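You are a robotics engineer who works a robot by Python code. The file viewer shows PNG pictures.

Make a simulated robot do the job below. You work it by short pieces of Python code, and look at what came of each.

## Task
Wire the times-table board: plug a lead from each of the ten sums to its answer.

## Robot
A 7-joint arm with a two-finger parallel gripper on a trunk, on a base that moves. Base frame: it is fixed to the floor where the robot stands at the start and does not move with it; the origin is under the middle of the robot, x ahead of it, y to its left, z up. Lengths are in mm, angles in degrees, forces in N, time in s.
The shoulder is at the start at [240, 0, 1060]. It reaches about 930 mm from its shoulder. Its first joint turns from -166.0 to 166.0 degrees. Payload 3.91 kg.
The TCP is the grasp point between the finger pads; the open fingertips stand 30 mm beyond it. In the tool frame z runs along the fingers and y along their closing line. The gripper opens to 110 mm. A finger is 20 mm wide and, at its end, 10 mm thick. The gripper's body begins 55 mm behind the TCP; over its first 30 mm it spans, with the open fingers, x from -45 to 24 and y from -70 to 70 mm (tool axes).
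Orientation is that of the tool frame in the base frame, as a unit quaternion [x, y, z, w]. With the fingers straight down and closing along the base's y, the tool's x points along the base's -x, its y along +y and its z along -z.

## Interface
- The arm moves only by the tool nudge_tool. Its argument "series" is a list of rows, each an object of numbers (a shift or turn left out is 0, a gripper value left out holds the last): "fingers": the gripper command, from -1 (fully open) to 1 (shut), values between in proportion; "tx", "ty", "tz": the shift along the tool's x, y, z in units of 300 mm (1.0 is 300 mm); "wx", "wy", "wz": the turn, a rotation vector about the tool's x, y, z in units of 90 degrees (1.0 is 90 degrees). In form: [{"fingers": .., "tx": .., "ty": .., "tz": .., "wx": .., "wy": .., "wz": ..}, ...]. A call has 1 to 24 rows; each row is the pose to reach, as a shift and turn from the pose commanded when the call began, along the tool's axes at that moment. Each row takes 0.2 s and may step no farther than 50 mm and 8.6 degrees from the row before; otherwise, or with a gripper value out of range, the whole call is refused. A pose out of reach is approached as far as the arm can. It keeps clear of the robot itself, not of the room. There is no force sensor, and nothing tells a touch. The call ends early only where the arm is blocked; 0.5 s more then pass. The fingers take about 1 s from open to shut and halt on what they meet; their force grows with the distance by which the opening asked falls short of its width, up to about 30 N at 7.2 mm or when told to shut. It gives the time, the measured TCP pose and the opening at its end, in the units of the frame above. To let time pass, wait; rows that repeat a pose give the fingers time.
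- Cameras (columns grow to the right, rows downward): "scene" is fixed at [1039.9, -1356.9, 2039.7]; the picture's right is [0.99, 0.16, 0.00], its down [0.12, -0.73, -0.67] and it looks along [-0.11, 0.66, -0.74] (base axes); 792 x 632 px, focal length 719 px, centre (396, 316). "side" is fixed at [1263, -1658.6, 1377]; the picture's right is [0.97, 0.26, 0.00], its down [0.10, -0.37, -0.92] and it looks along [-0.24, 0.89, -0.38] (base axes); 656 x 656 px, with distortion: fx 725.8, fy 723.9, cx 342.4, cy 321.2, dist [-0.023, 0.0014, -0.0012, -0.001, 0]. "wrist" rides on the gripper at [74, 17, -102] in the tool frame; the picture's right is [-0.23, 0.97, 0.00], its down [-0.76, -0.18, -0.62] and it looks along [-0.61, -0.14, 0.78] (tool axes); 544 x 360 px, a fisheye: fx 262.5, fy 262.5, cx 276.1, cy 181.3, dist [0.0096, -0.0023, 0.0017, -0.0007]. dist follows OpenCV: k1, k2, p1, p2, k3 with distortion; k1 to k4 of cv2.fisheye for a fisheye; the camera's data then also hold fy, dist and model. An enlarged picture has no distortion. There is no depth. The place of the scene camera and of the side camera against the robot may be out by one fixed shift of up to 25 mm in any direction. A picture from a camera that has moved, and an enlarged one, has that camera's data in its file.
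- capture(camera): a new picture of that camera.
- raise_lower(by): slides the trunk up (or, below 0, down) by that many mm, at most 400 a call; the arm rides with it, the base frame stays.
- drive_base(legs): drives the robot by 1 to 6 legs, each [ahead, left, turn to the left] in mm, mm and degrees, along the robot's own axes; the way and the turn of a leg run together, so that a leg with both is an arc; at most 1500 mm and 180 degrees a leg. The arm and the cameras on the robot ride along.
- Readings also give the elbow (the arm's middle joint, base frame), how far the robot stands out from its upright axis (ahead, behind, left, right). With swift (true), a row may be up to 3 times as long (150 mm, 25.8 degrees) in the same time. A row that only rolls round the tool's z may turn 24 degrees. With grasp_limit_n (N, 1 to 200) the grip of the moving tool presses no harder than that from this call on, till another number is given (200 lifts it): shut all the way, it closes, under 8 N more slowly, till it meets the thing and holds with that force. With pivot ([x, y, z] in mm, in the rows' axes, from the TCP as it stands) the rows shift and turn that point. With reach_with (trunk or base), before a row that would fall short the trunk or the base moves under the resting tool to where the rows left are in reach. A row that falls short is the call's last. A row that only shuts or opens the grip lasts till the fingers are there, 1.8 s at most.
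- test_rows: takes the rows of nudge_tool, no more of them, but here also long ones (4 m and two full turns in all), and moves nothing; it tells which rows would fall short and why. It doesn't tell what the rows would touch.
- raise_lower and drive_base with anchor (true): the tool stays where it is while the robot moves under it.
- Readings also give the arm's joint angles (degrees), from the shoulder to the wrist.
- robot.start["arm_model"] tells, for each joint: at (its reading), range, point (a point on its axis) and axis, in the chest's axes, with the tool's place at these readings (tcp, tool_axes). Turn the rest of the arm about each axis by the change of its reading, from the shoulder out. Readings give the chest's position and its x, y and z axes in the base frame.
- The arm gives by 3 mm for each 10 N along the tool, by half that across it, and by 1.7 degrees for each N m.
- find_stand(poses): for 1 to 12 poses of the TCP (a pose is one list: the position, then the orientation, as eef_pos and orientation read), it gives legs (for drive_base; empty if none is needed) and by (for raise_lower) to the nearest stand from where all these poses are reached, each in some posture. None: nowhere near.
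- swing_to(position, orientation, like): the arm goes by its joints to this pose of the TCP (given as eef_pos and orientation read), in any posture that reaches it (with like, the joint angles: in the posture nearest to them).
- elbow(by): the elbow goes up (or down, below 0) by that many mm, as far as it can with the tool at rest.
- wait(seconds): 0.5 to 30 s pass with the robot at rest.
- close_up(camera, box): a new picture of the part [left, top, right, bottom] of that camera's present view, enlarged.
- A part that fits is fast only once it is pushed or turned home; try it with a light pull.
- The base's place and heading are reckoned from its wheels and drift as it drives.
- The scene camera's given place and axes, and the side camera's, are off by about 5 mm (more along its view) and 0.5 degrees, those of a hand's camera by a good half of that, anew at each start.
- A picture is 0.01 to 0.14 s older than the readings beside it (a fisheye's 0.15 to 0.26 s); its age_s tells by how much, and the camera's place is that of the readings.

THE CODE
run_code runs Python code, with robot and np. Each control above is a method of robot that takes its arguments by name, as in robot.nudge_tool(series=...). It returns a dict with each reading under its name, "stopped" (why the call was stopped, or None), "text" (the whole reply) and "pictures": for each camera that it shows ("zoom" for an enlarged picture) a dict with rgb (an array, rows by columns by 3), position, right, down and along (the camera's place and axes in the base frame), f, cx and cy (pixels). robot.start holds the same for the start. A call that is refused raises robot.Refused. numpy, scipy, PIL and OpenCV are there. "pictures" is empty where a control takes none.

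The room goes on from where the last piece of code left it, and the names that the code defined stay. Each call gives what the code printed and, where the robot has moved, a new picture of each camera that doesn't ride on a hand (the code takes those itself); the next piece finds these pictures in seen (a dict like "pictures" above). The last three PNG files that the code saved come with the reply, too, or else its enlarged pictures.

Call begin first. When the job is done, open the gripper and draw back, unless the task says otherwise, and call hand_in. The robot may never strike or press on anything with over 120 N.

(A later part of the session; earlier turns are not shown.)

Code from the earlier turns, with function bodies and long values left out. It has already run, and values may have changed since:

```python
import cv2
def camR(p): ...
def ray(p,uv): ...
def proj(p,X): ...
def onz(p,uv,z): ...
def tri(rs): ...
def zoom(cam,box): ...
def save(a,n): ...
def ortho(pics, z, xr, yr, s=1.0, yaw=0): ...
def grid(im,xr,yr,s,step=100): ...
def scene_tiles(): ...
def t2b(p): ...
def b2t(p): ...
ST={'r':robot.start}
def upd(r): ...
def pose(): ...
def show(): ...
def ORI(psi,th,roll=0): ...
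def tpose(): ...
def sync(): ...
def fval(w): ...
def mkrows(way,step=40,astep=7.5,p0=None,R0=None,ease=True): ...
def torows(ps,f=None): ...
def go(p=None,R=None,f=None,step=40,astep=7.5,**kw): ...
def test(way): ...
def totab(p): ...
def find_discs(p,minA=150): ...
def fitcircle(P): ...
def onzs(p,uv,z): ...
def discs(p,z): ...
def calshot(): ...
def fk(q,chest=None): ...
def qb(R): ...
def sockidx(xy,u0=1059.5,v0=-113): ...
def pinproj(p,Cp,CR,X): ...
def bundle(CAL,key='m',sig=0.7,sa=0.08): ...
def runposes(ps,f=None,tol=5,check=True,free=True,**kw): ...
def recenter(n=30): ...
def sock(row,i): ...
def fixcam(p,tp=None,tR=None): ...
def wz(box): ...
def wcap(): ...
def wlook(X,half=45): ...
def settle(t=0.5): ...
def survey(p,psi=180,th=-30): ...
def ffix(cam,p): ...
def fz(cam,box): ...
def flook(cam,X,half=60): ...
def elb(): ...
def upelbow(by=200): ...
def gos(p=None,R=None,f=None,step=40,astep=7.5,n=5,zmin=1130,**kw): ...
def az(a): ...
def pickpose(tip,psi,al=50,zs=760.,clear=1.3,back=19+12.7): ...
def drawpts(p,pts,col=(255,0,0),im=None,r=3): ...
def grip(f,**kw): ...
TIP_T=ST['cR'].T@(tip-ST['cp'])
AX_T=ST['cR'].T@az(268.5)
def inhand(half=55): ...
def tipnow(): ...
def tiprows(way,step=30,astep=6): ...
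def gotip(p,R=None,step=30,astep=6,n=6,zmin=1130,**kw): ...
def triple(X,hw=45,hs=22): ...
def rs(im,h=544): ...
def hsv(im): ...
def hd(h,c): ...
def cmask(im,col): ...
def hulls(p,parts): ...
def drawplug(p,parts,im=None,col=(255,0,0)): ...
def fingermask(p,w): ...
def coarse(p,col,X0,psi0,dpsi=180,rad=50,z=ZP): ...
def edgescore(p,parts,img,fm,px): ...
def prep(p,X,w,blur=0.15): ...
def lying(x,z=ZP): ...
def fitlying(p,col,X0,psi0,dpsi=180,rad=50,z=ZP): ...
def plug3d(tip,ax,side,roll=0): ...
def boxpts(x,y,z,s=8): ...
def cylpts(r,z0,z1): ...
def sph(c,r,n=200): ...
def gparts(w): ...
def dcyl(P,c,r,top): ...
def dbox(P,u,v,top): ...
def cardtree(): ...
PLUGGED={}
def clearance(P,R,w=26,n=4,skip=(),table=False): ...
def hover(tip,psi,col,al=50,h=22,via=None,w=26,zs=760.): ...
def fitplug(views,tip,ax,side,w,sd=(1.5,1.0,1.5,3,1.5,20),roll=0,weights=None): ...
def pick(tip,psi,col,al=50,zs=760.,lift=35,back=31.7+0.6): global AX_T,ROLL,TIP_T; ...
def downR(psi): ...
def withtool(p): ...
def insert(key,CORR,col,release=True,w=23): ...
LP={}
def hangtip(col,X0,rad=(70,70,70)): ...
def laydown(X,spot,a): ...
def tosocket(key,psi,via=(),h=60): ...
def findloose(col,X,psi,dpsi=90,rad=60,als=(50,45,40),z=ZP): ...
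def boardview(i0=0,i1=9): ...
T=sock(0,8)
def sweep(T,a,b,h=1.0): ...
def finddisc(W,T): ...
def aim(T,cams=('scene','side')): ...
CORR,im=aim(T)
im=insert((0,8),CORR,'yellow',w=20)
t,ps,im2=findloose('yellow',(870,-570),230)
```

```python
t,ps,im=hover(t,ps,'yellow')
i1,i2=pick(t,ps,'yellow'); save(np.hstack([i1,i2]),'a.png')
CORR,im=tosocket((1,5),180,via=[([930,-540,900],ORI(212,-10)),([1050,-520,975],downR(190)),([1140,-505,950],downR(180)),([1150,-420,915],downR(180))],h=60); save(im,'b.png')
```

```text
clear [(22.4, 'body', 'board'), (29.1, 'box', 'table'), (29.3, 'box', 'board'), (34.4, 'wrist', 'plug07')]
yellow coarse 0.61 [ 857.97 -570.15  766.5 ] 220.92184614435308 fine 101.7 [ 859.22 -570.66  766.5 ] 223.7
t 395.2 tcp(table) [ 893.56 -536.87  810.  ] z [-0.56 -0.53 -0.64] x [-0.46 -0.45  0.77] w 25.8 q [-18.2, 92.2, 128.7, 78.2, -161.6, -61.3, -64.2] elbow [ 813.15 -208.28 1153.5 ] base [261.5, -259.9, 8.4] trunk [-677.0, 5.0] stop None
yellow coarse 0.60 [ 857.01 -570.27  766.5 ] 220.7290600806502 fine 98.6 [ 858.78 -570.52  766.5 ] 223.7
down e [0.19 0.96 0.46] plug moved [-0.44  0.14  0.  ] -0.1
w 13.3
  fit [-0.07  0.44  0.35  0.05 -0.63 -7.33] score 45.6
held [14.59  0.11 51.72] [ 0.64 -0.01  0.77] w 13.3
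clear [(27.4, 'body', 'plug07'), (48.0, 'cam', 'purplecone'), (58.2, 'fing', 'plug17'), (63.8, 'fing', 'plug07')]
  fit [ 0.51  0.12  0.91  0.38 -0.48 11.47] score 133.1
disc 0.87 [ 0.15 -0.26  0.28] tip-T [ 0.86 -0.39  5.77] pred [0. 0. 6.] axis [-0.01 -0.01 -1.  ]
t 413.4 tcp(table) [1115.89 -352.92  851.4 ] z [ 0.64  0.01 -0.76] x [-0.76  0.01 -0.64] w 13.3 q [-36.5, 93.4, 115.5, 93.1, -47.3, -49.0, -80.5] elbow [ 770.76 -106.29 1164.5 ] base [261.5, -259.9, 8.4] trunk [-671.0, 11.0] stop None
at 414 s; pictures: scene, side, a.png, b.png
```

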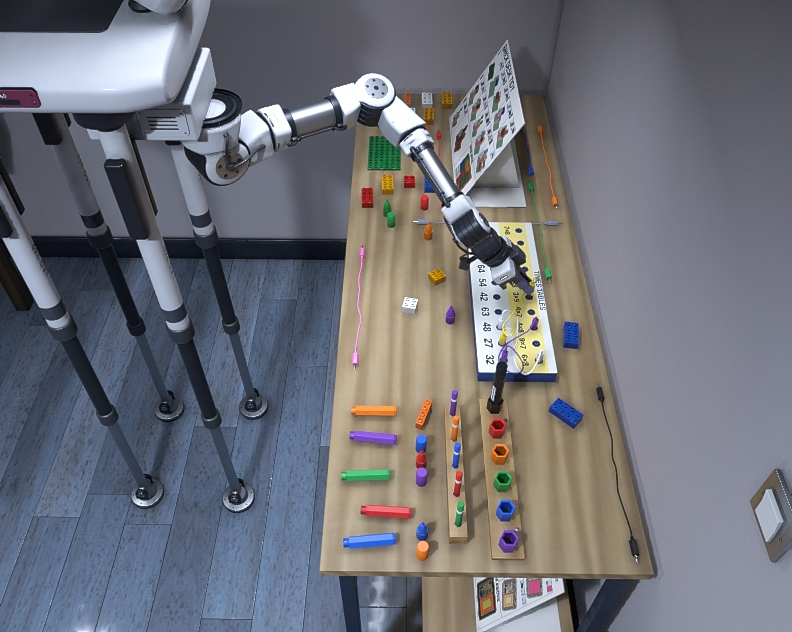

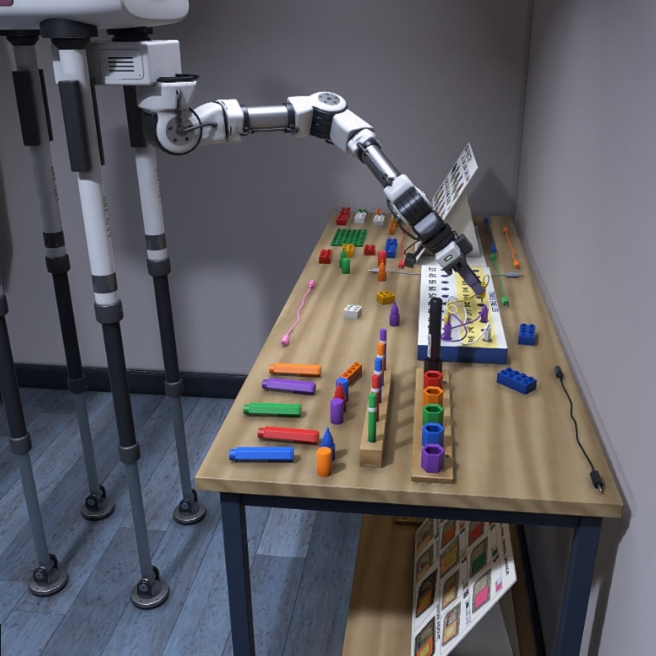

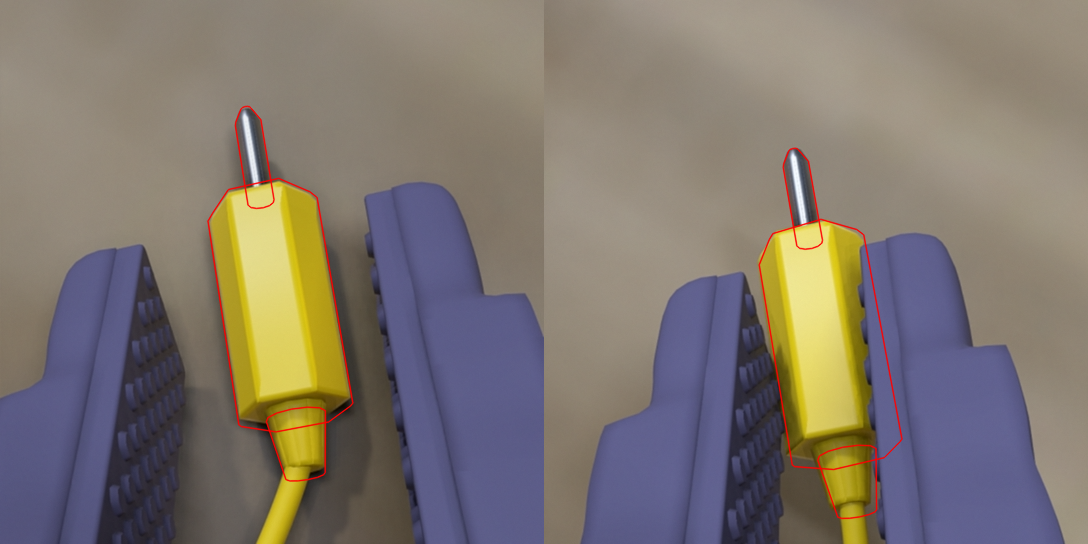

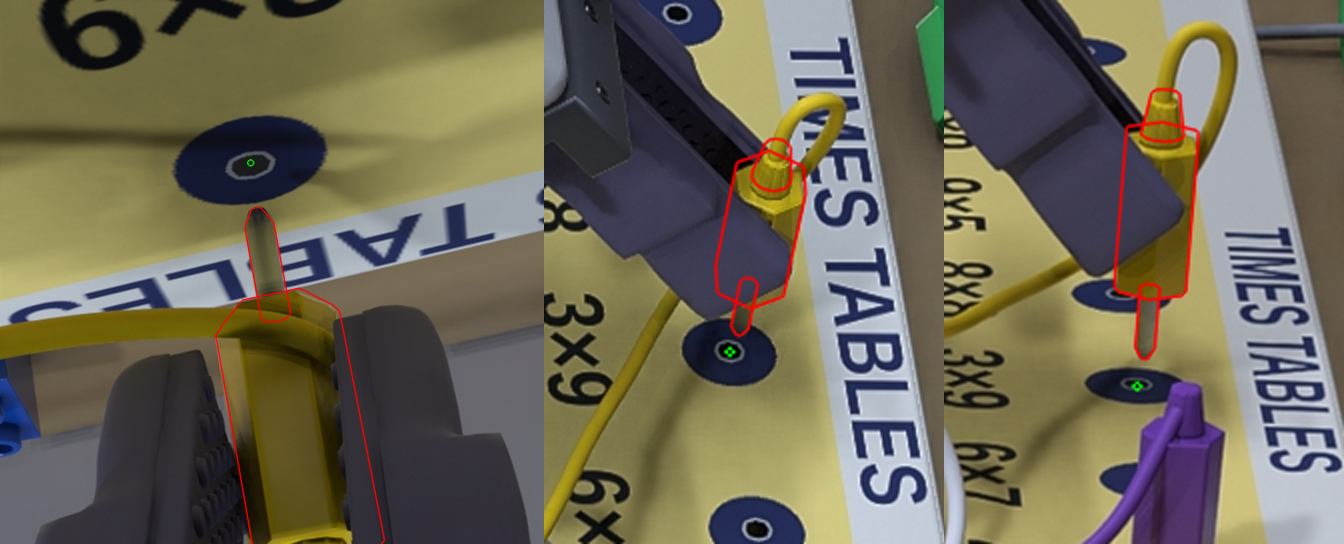

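```python
T=sock(1,5); B=T-CORR
gotip(B+[0,0,2.5],step=4,zmin=0,free=False); gotip(B+[0,0,-9],step=2.5,zmin=0,free=False); settle(); print(tpose()[0]-ST['cp'])
def look3(T,hw=55):
    out=[wlook(T+[0,0,14],hw)['rgb']]
    for c in ('scene','side'):
        p=flook(c,T+[0,0,22],66 if c=='scene' else 55); im=p['rgb']; k=proj(p,T+[0,0,22])[0].astype(int); k=np.clip(k,136,[im.shape[1]-136,im.shape[0]-136])
        out.append(cv2.resize(im[k[1]-136:k[1]+136,k[0]-120:k[0]+120],None,fx=2,fy=2,interpolation=cv2.INTER_CUBIC))
    return np.hstack(out)
save(look3(T),'b.png')
```

```text
[ 1.01 -0.65  1.39]
at 418 s; pictures: scene, side, b.png
```

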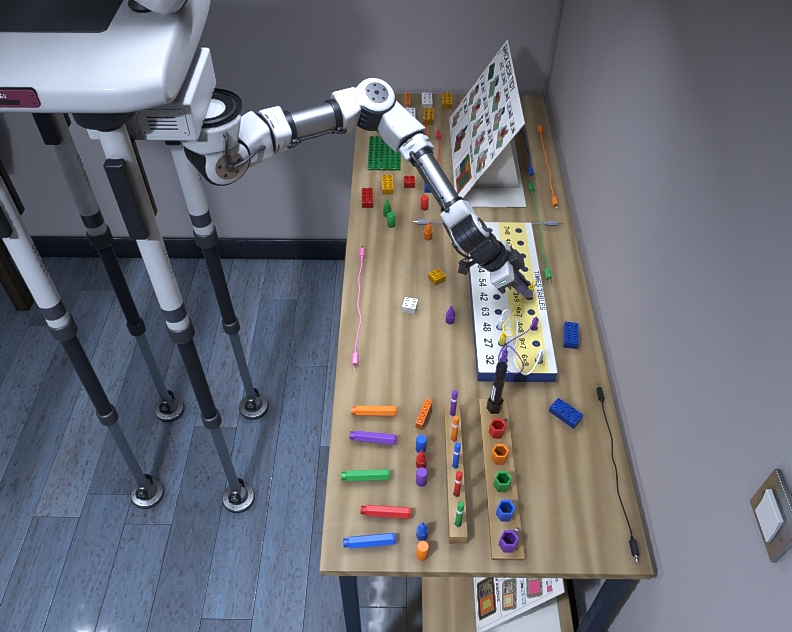

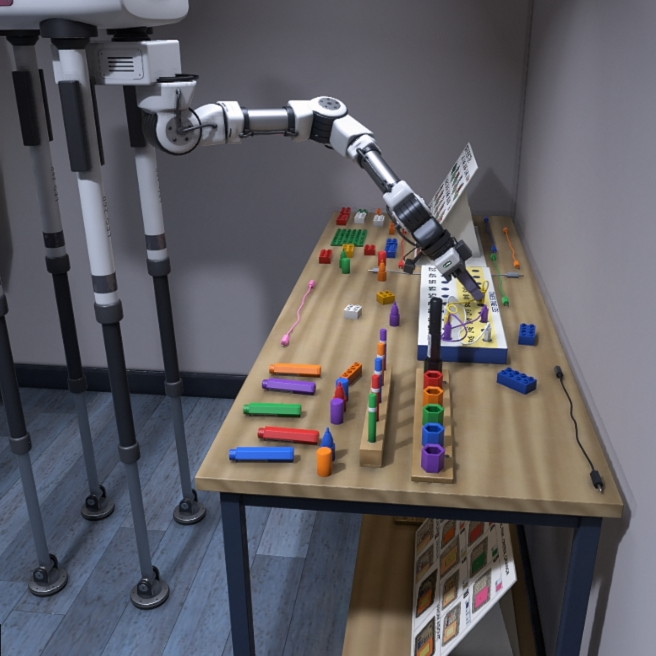

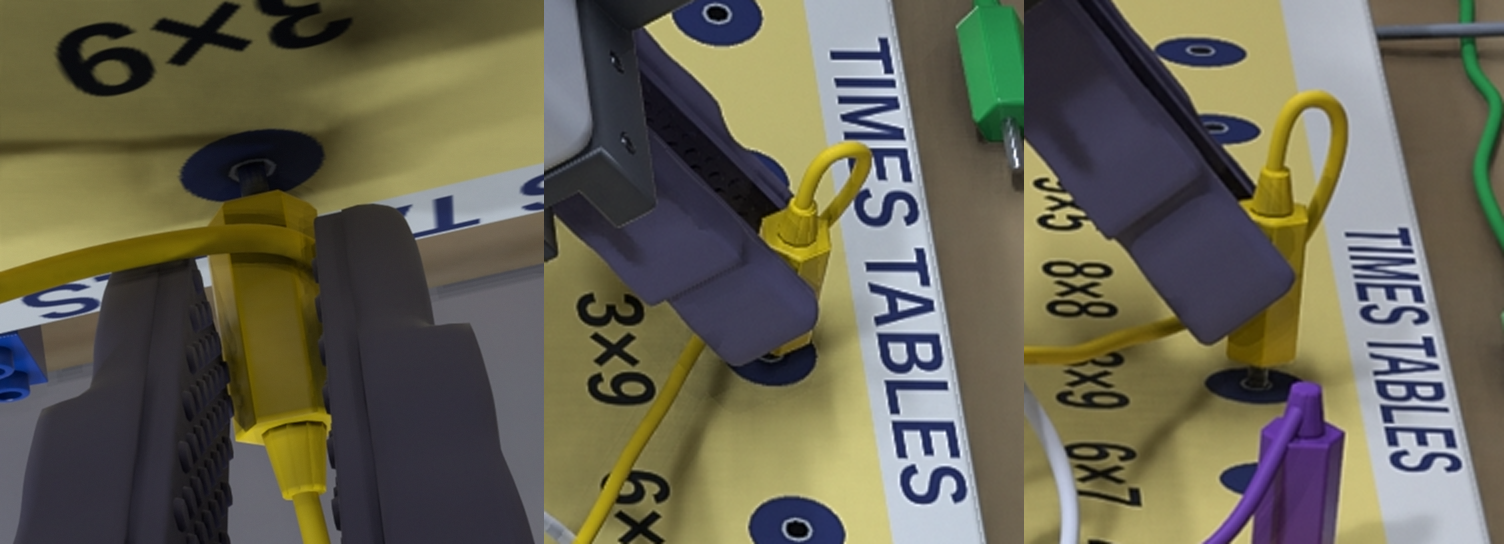

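```python
def insert(key,CORR,col,release=True,w=22,half=False):
    T=sock(*key); B=T-CORR; log=[]
    if not half: gotip(B+[0,0,2.5],step=4,zmin=0,free=False)
    for dz,lim in ((-4,3.0),(-10,4.4),(-17,7),(-19.5,9))[(2 if half else 0):]:
        gotip(B+[0,0,dz],step=2.5,free=False,zmin=0,tol=10); settle(); e=tpose()[0]-ST['cp']; log.append((dz,round(float(e[2]),1)))
        if e[2]>lim:
            save(look3(T),'a.png'); gotip(B+[0,0,4],step=3,free=False,zmin=0); raise RuntimeError('stuck %s %s'%(log,e))
    z0=tpose()[0][2]
    gotip(B+[0,0,-12.3],step=3,free=False,zmin=0,tol=10); settle(); e=tpose()[0]-ST['cp']; log.append(('pull',round(float(e[2]),1),'rose',round(float(tpose()[0][2]-z0),1)))
    gotip(B+[0,0,-17.5],step=3,free=False,zmin=0,tol=10); gotip(B+[0,0,-14.3],step=3,free=False,zmin=0,tol=10)
    print('insert',key,log,'w',ST['r']['width']); PLUGGED[key]=col
    if release:
        grip(fval(w)); go(ST['cp']-ST['cR'][:,2]*40,step=12,free=False); settle()
        im=wlook(T+[0,0,20],60)['rgb']
        go(ST['cp']-ST['cR'][:,2]*30+[0,0,50],step=20)
        return im
im=insert((1,5),CORR,'yellow',half=True)
gos([880,-400,960],ORI(200,0))
save(np.hstack([rs(im,632),boardview(4,9)]),'a.png')
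```

```text
insert (1, 5) [(-17, 4.1), (-19.5, 6.1), ('pull', -0.8, 'rose', 0.3)] w 13.3
at 429 s; pictures: scene, side, a.png
```

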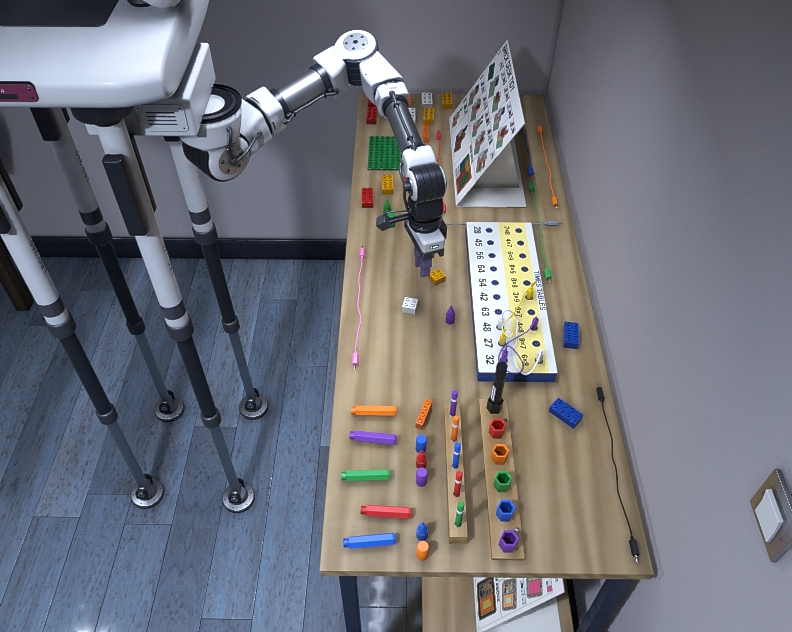

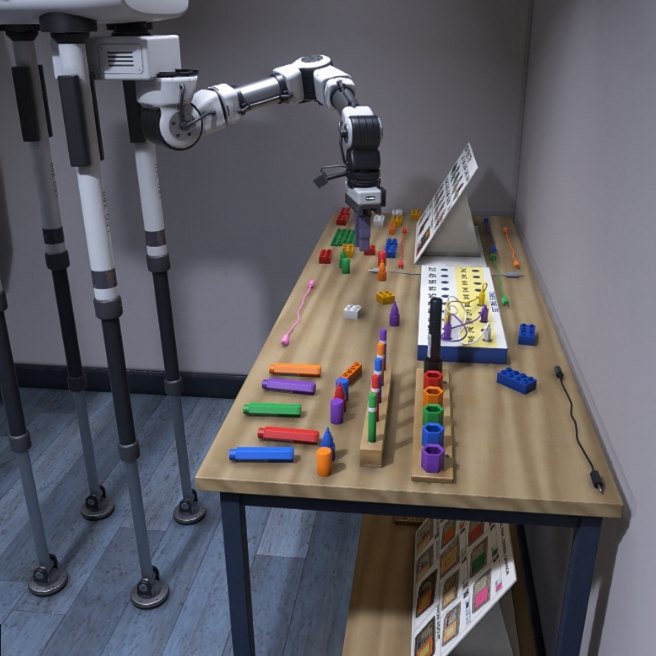

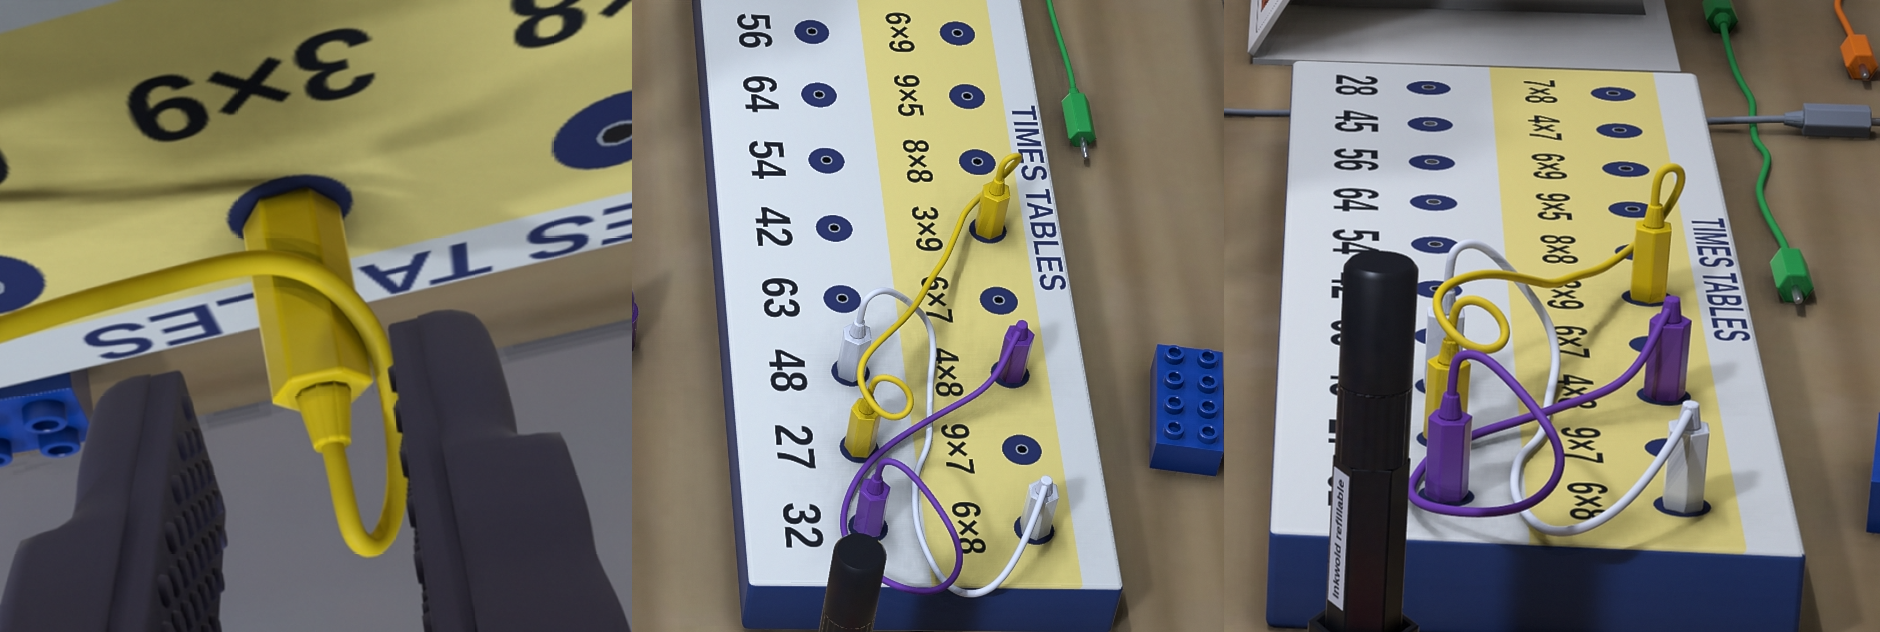

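```python
t,ps=LP['pinkR']
t,ps,im=hover(t,ps,'pink',via=[([800,-450,930],ORI(230,-22))])
i1,i2=pick(t,ps,'pink')
gotip([745,-480,860],ORI(258,-28),step=20); show()
gotip([765,-380,960],ORI(215,-5),step=20)
gotip([775,-290,1040],ORI(185,0),step=18)
gotip([785,-290,1125],ORI(165,5),step=15); settle(2); show()
X,im=hangtip('pink',tipnow()-az(165)*35+[0,0,-295]); save(np.hstack([rs(i2,500),im]),'a.png')
```

```text
clear [(29.1, 'box', 'table'), (45.2, 'body', 'table'), (65.3, 'body', 'whitebrick'), (67.7, 'flange', 'table')]
pink coarse 0.87 [ 734.47 -546.36  766.5 ] 269.7843733331848 fine 97.8 [ 734.16 -545.12  766.5 ] 269.6
t 436.8 tcp(table) [ 736.32 -497.7   810.8 ] z [-0.   -0.76 -0.65] x [-0.   -0.65  0.76] w 26.2 q [-40.0, 99.6, 139.1, 132.4, -143.0, 7.4, -102.8] elbow [ 749.7   -84.14 1196.5 ] base [261.5, -259.9, 8.4] trunk [-675.0, 7.0] stop None
pink coarse 0.93 [ 734.66 -546.92  766.5 ] 269.57682014273087 fine 96.5 [ 734.86 -545.94  766.5 ] 269.6
down e [ 0.35  1.01 -0.64] plug moved [ 0.7  -0.82  0.  ] 0.1
w 12.8
  fit [-0.11  0.29  0.12 -0.49  0.13 -2.26] score 48.0
held [14.91  0.36 52.18] [0.64 0.   0.77] w 12.8
t 443.2 tcp(table) [ 754.02 -442.21  900.3 ] z [-0.1  -0.46 -0.88] x [-0.19 -0.86  0.47] w 12.8 q [-42.5, 123.5, 124.7, 137.3, -120.9, -18.8, -135.4] elbow [ 709.84 -108.61 1341.9 ] base [261.5, -259.9, 8.4] trunk [-675.0, 7.0] stop None
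t 452.1 tcp(table) [ 795.69 -292.62 1178.8 ] z [ 0.08 -0.02 -1.  ] x [-0.96  0.25 -0.08] w 12.7 q [-69.0, 105.7, 58.3, 126.3, -118.3, -101.5, -50.2] elbow [ 609.35   11.86 1275.3 ] base [261.5, -259.9, 8.4] trunk [-675.0, 7.0] stop None
hang [ 848.81 -302.67  839.72] score 1.60 offset [  63.81  -12.67 -285.28]
at 452 s; pictures: scene, side, a.png
```

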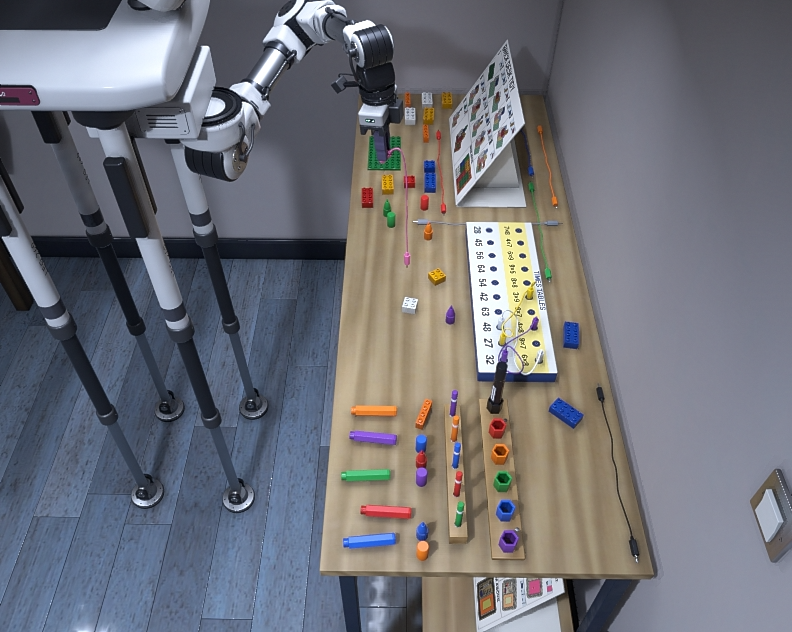

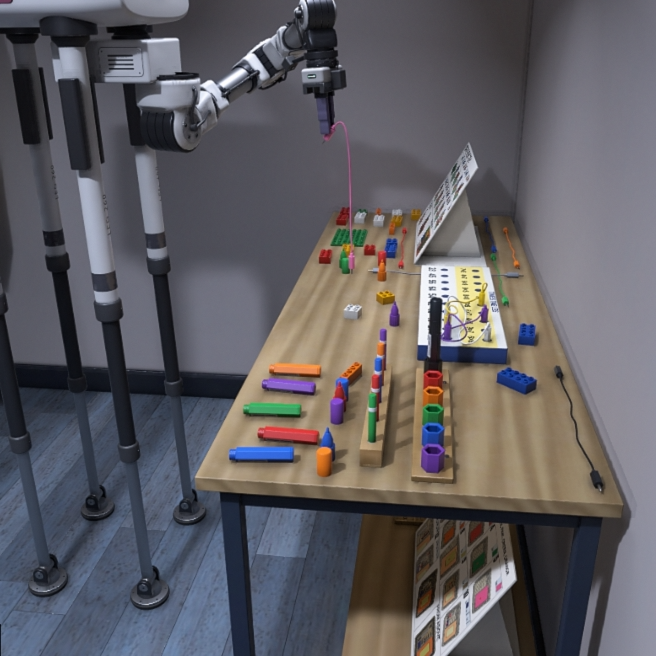

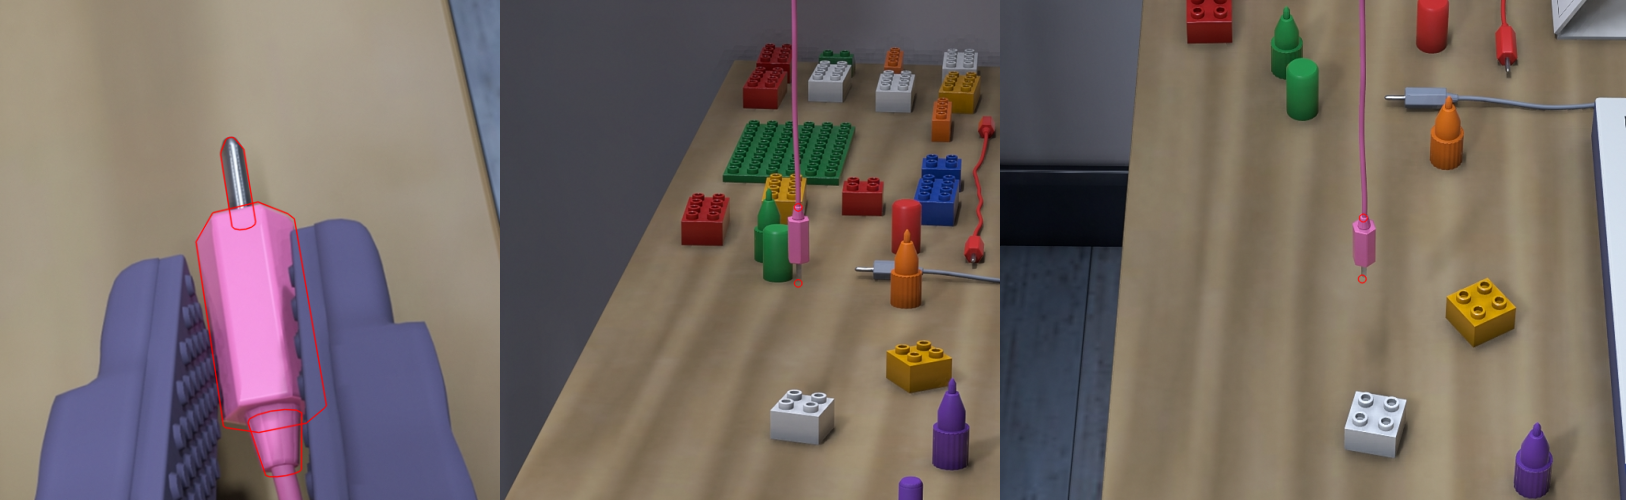

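```python
laydown(X,(875,-592),90)
CORR,im=tosocket((0,6),135,via=[([940,-470,940],ORI(145,25))],h=75); save(im,'b.png')
```

```text
laid; tip at [ 811.19 -474.33  975.28]
clear [(22.3, 'fing', 'plug07'), (43.7, 'body', 'purplecone'), (55.4, 'fing', 'purplecone'), (56.0, 'cam', 'yellowbrick')]
  fit [ 0.57 -0.14  1.02  0.46 -0.44  3.16] score 112.8
disc 0.86 [0.68 0.45 0.12] tip-T [ 0.97 -0.37  5.55] pred [0. 0. 6.] axis [-0.01  0.   -1.  ]
t 475.8 tcp(table) [1047.24 -384.01  850.5 ] z [ 0.45 -0.45 -0.77] x [-0.55  0.54 -0.64] w 12.7 q [-43.4, 101.7, 121.7, 101.0, -82.7, -18.3, -19.1] elbow [ 737.9   -71.76 1201.4 ] base [261.5, -259.9, 8.4] trunk [-663.0, 20.0] stop None
at 476 s; pictures: scene, side, b.png
```

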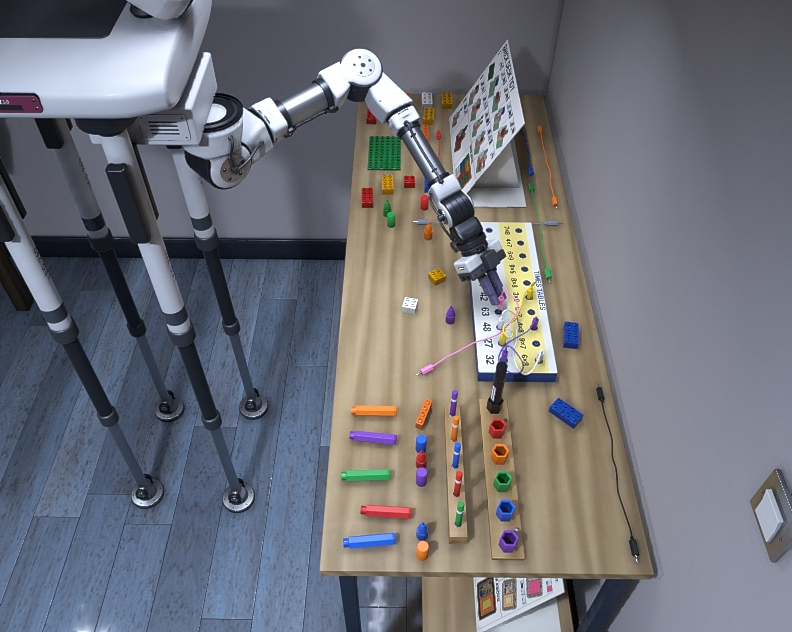

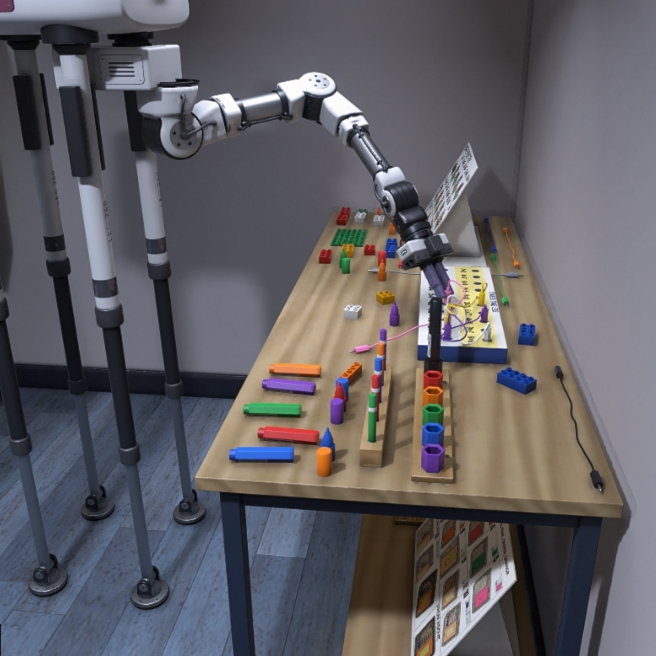

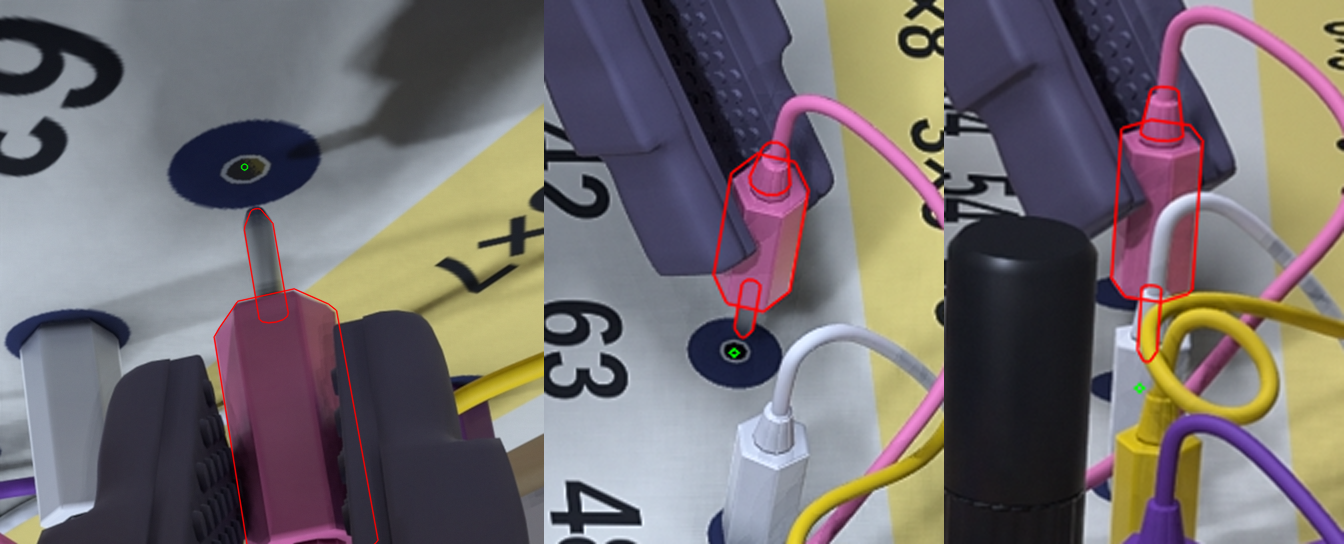

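```python
im=insert((0,6),CORR,'pink')
gos([900,-400,950],ORI(175,0))
t,ps,im2=findloose('pink',(890,-550),225)
save(np.hstack([im,rs(im2),rs(boardview(4,9))]),'a.png')
```

```text
insert (0, 6) [(-4, 0.3), (-10, 1.9), (-17, 3.9), (-19.5, 5.8), ('pull', -1.1, 'rose', 0.3)] w 12.8
pink coarse 0.88 [ 863.97 -566.94  766.5 ] 222.0 fine 85.9 [ 864.91 -566.73  766.5 ] 223.2
   50 [(17.7, 'body', 'board'), (23.9, 'box', 'board'), (29.1, 'box', 'table')]
   45 [(23.8, 'body', 'board'), (32.4, 'box', 'board'), (36.7, 'box', 'table')]
   40 [(30.3, 'body', 'board'), (39.9, 'box', 'board'), (43.9, 'box', 'table')]
at 490 s; pictures: scene, side
```

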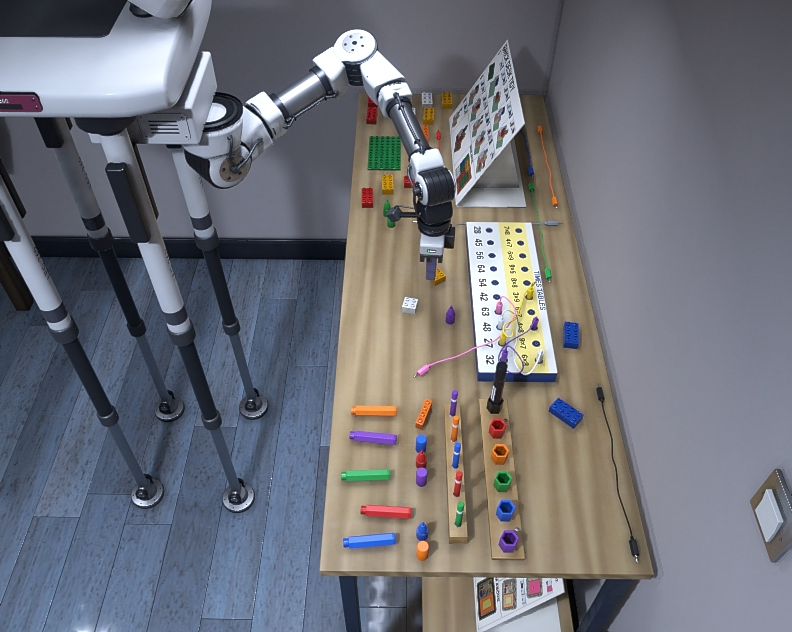

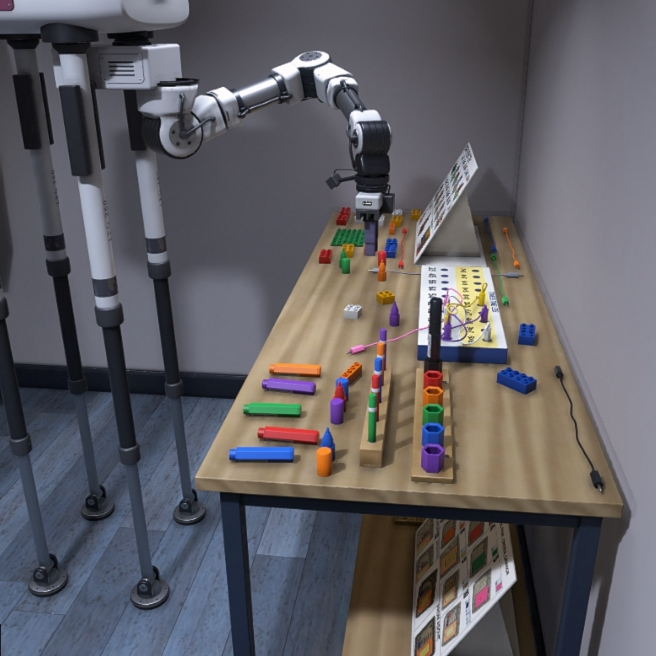

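```python
im0=im
t,ps,im=hover(t,ps,'pink')
i1,i2=pick(t,ps,'pink'); save(np.hstack([im0,i1,i2]),'a.png')
CORR,im=tosocket((1,8),190,via=[([935,-525,900],ORI(215,-10)),([1050,-480,975],downR(200)),([1135,-480,940],downR(190))],h=75); save(im,'b.png')
```

```text
clear [(17.7, 'body', 'board'), (23.9, 'box', 'board'), (29.1, 'box', 'table'), (31.8, 'wrist', 'plug07')]
pink coarse 0.83 [ 862.2  -566.33  766.5 ] 220.24280609967323 fine 94.9 [ 864.25 -565.96  766.5 ] 222.9
t 497.3 tcp(table) [ 901.34 -532.88  810.8 ] z [-0.56 -0.53 -0.64] x [-0.46 -0.44  0.77] w 26.2 q [-18.9, 91.8, 126.8, 77.0, -159.9, -63.5, -65.2] elbow [ 811.3  -205.78 1143.6 ] base [261.5, -259.9, 8.4] trunk [-669.0, 14.0] stop None
pink coarse 0.87 [ 862.53 -568.16  766.5 ] 222.8713548503137 fine 95.2 [ 864.35 -566.42  766.5 ] 223.0
down e [1.15 0.26 0.56] plug moved [ 0.1  -0.46  0.  ] 0.1
w 13.2
  fit [ 0.08  0.11  0.43 -0.32 -0.72 -1.54] score 41.6
held [14.49 -0.27 52.02] [ 0.64 -0.01  0.77] w 13.2
clear [(10.1, 'fing', 'plug19'), (16.8, 'fing', 'plug17'), (23.0, 'fing', 'plug08'), (23.9, 'body', 'plug09')]
  fit [ 1.   -0.03  1.05  0.41  0.43 -4.48] score 94.8
disc 0.78 [ 0.34 -0.66  0.47] tip-T [ 1.13 -0.33  5.47] pred [0. 0. 6.] axis [-0.01  0.01 -1.  ]
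t 512.8 tcp(table) [1115.5  -497.65  851.6 ] z [ 0.63  0.12 -0.77] x [-0.76 -0.12 -0.64] w 13.2 q [-15.2, 89.7, 111.9, 81.4, -50.0, -65.1, -93.0] elbow [ 817.63 -231.7  1141.3 ] base [261.5, -259.9, 8.4] trunk [-671.0, 12.0] stop None
at 513 s; pictures: scene, side, a.png, b.png
```

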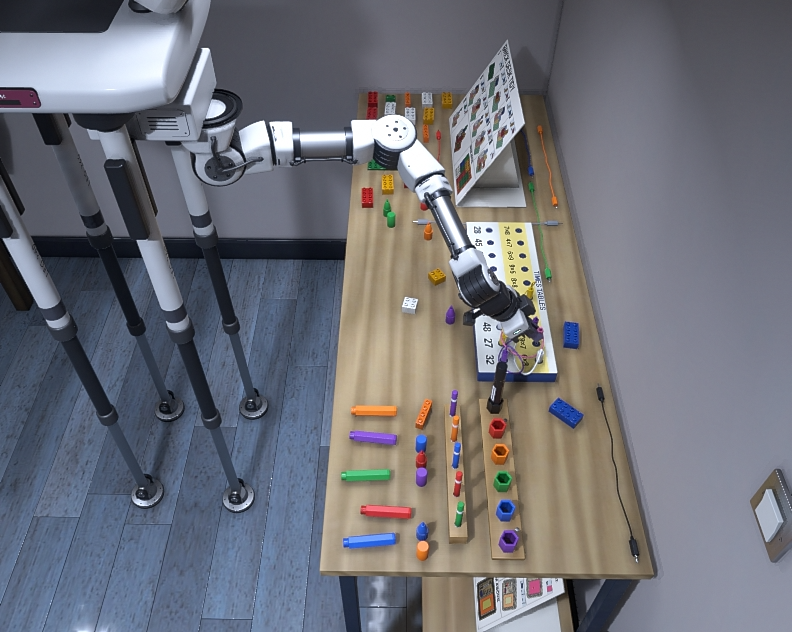

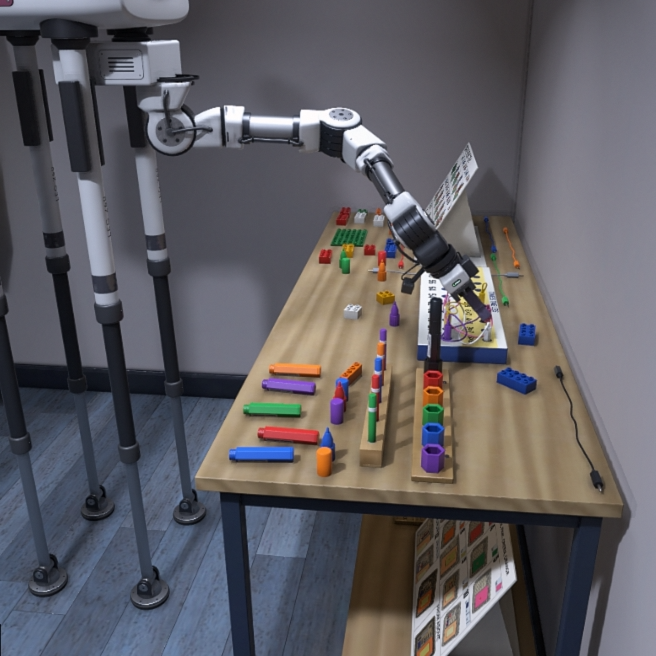

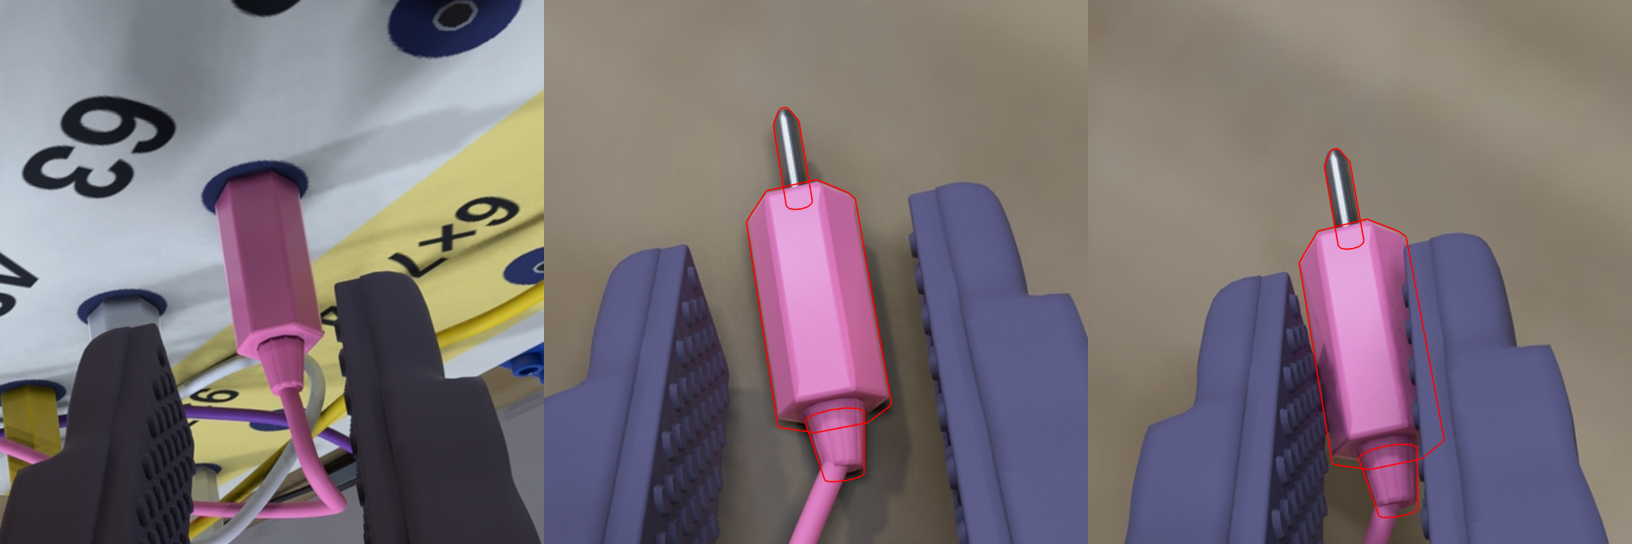

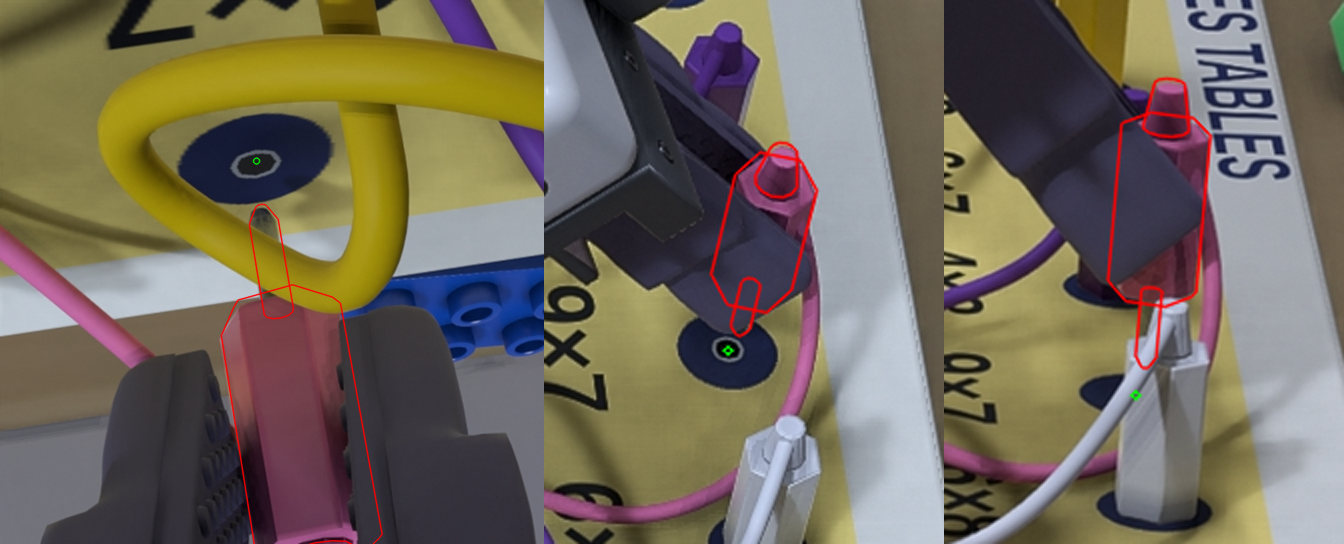

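```python
im=insert((1,8),CORR*np.array([0.7,1,0.5]),'pink')
gos([1000,-450,1000],ORI(185,10))
save(np.hstack([rs(im,632),boardview(4,9)]),'a.png')
a=flook('scene',[1260,-700,766],70); b=flook('side',[1260,-750,766],75)
save(np.hstack([a['rgb'],b['rgb'][:632]]),'b.png')
```

```text
insert (1, 8) [(-4, 1.5), (-10, 2.9), (-17, 4.9), (-19.5, 4.6), ('pull', -2.2, 'rose', 0.4)] w 13.2
at 526 s; pictures: scene, side, a.png, b.png
```

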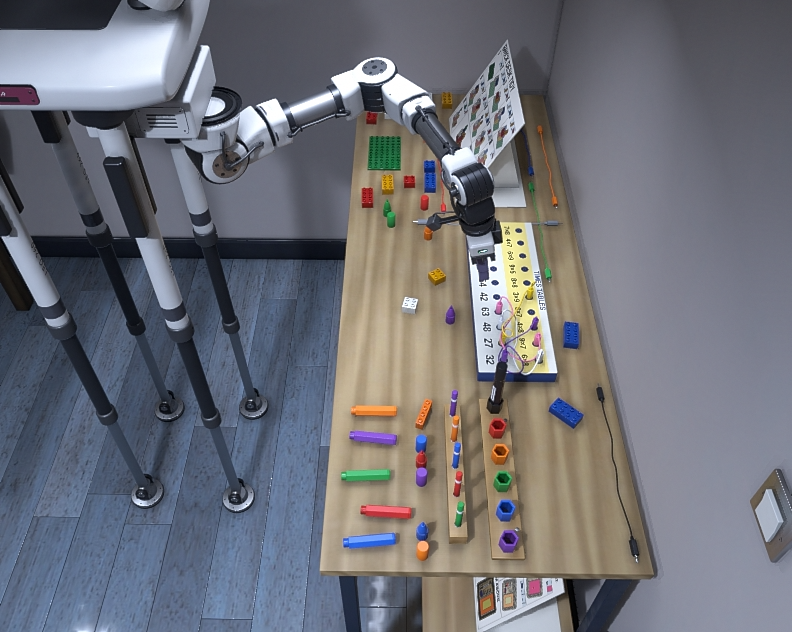

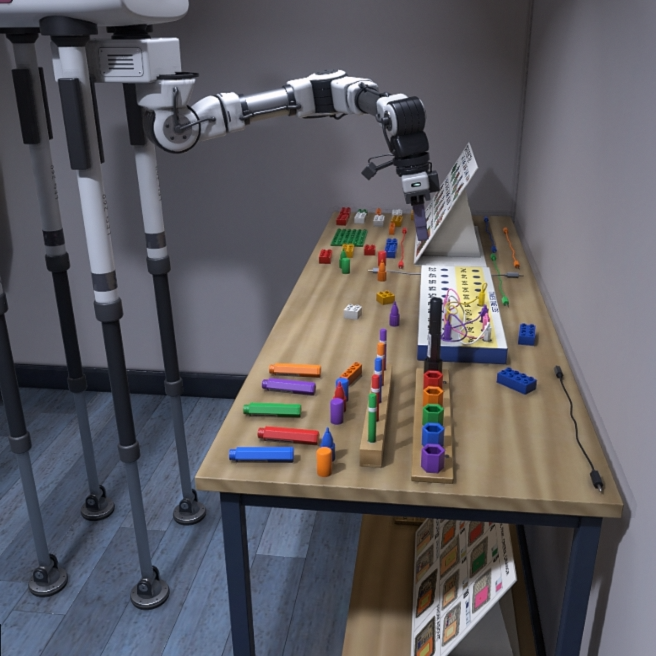

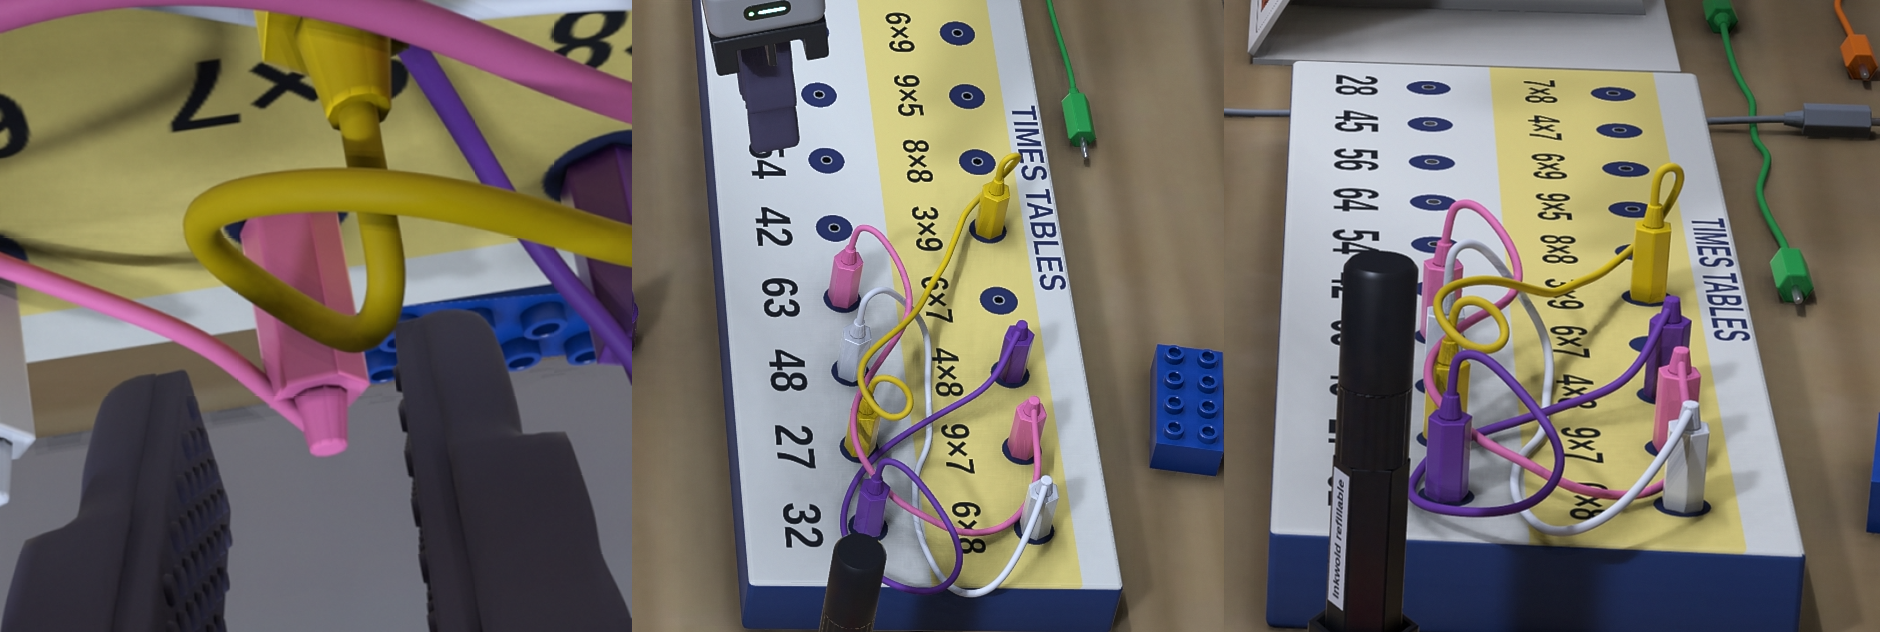

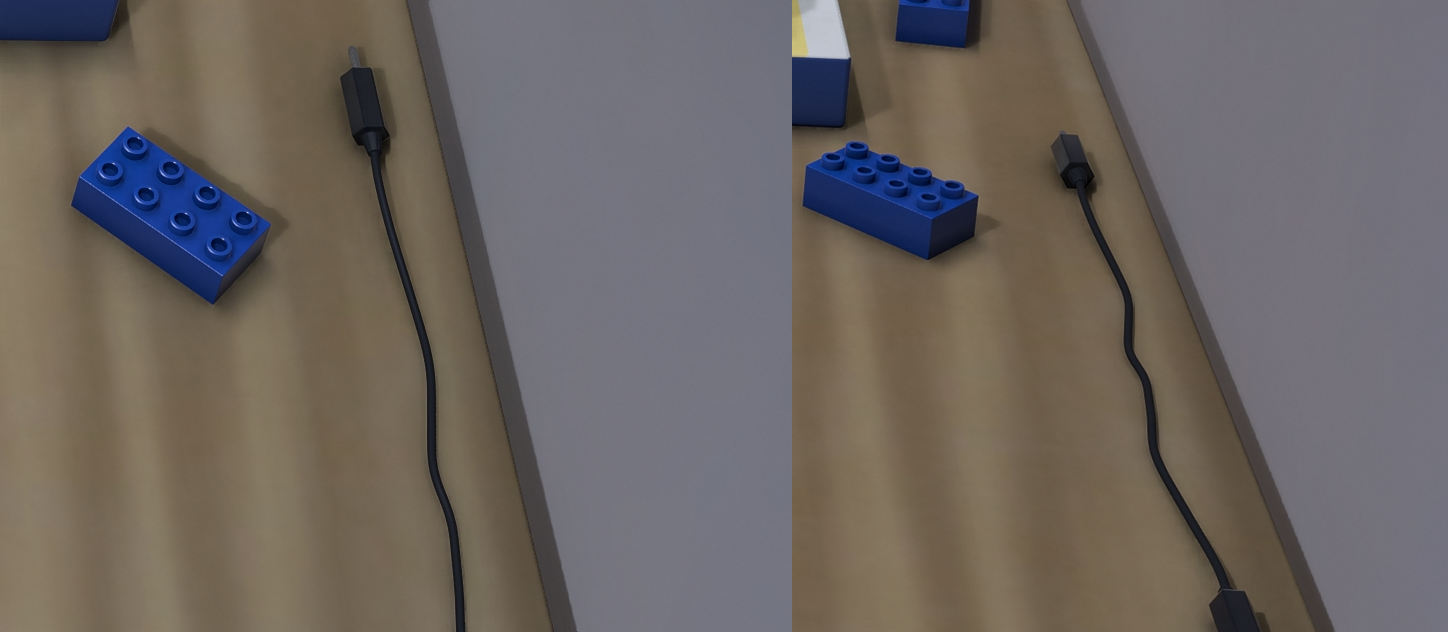

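```python
gos([900,-330,1020],ORI(180,0))
a=fz('scene',[490,10,600,130]); b=fz('side',[450,110,560,230]); 
save(np.hstack([a['rgb'],b['rgb'][:632]]),'a.png')
c=fz('scene',[445,120,575,240]); d=fz('side',[405,190,530,290])
save(np.hstack([c['rgb'],d['rgb'][:632]]),'b.png')
gos([1080,-200,980],ORI(250,30)); settle(); show()
W1=wz([110,0,440,330]); save(cv2.resize(W1['rgb'],None,fx=1.5,fy=1.5,interpolation=cv2.INTER_CUBIC),'c.png')
```

```text
t 531.6 tcp(table) [1080.02 -199.22  981.1 ] z [ 0.17  0.47 -0.87] x [-0.3  -0.81 -0.5 ] w 22.1 q [-40.2, 102.1, 104.0, 83.6, -75.9, -89.1, -113.5] elbow [ 752.99  -93.22 1224.9 ] base [261.5, -259.9, 8.4] trunk [-676.0, 7.0] stop None
at 532 s; pictures: scene, side, a.png, b.png, c.png
```

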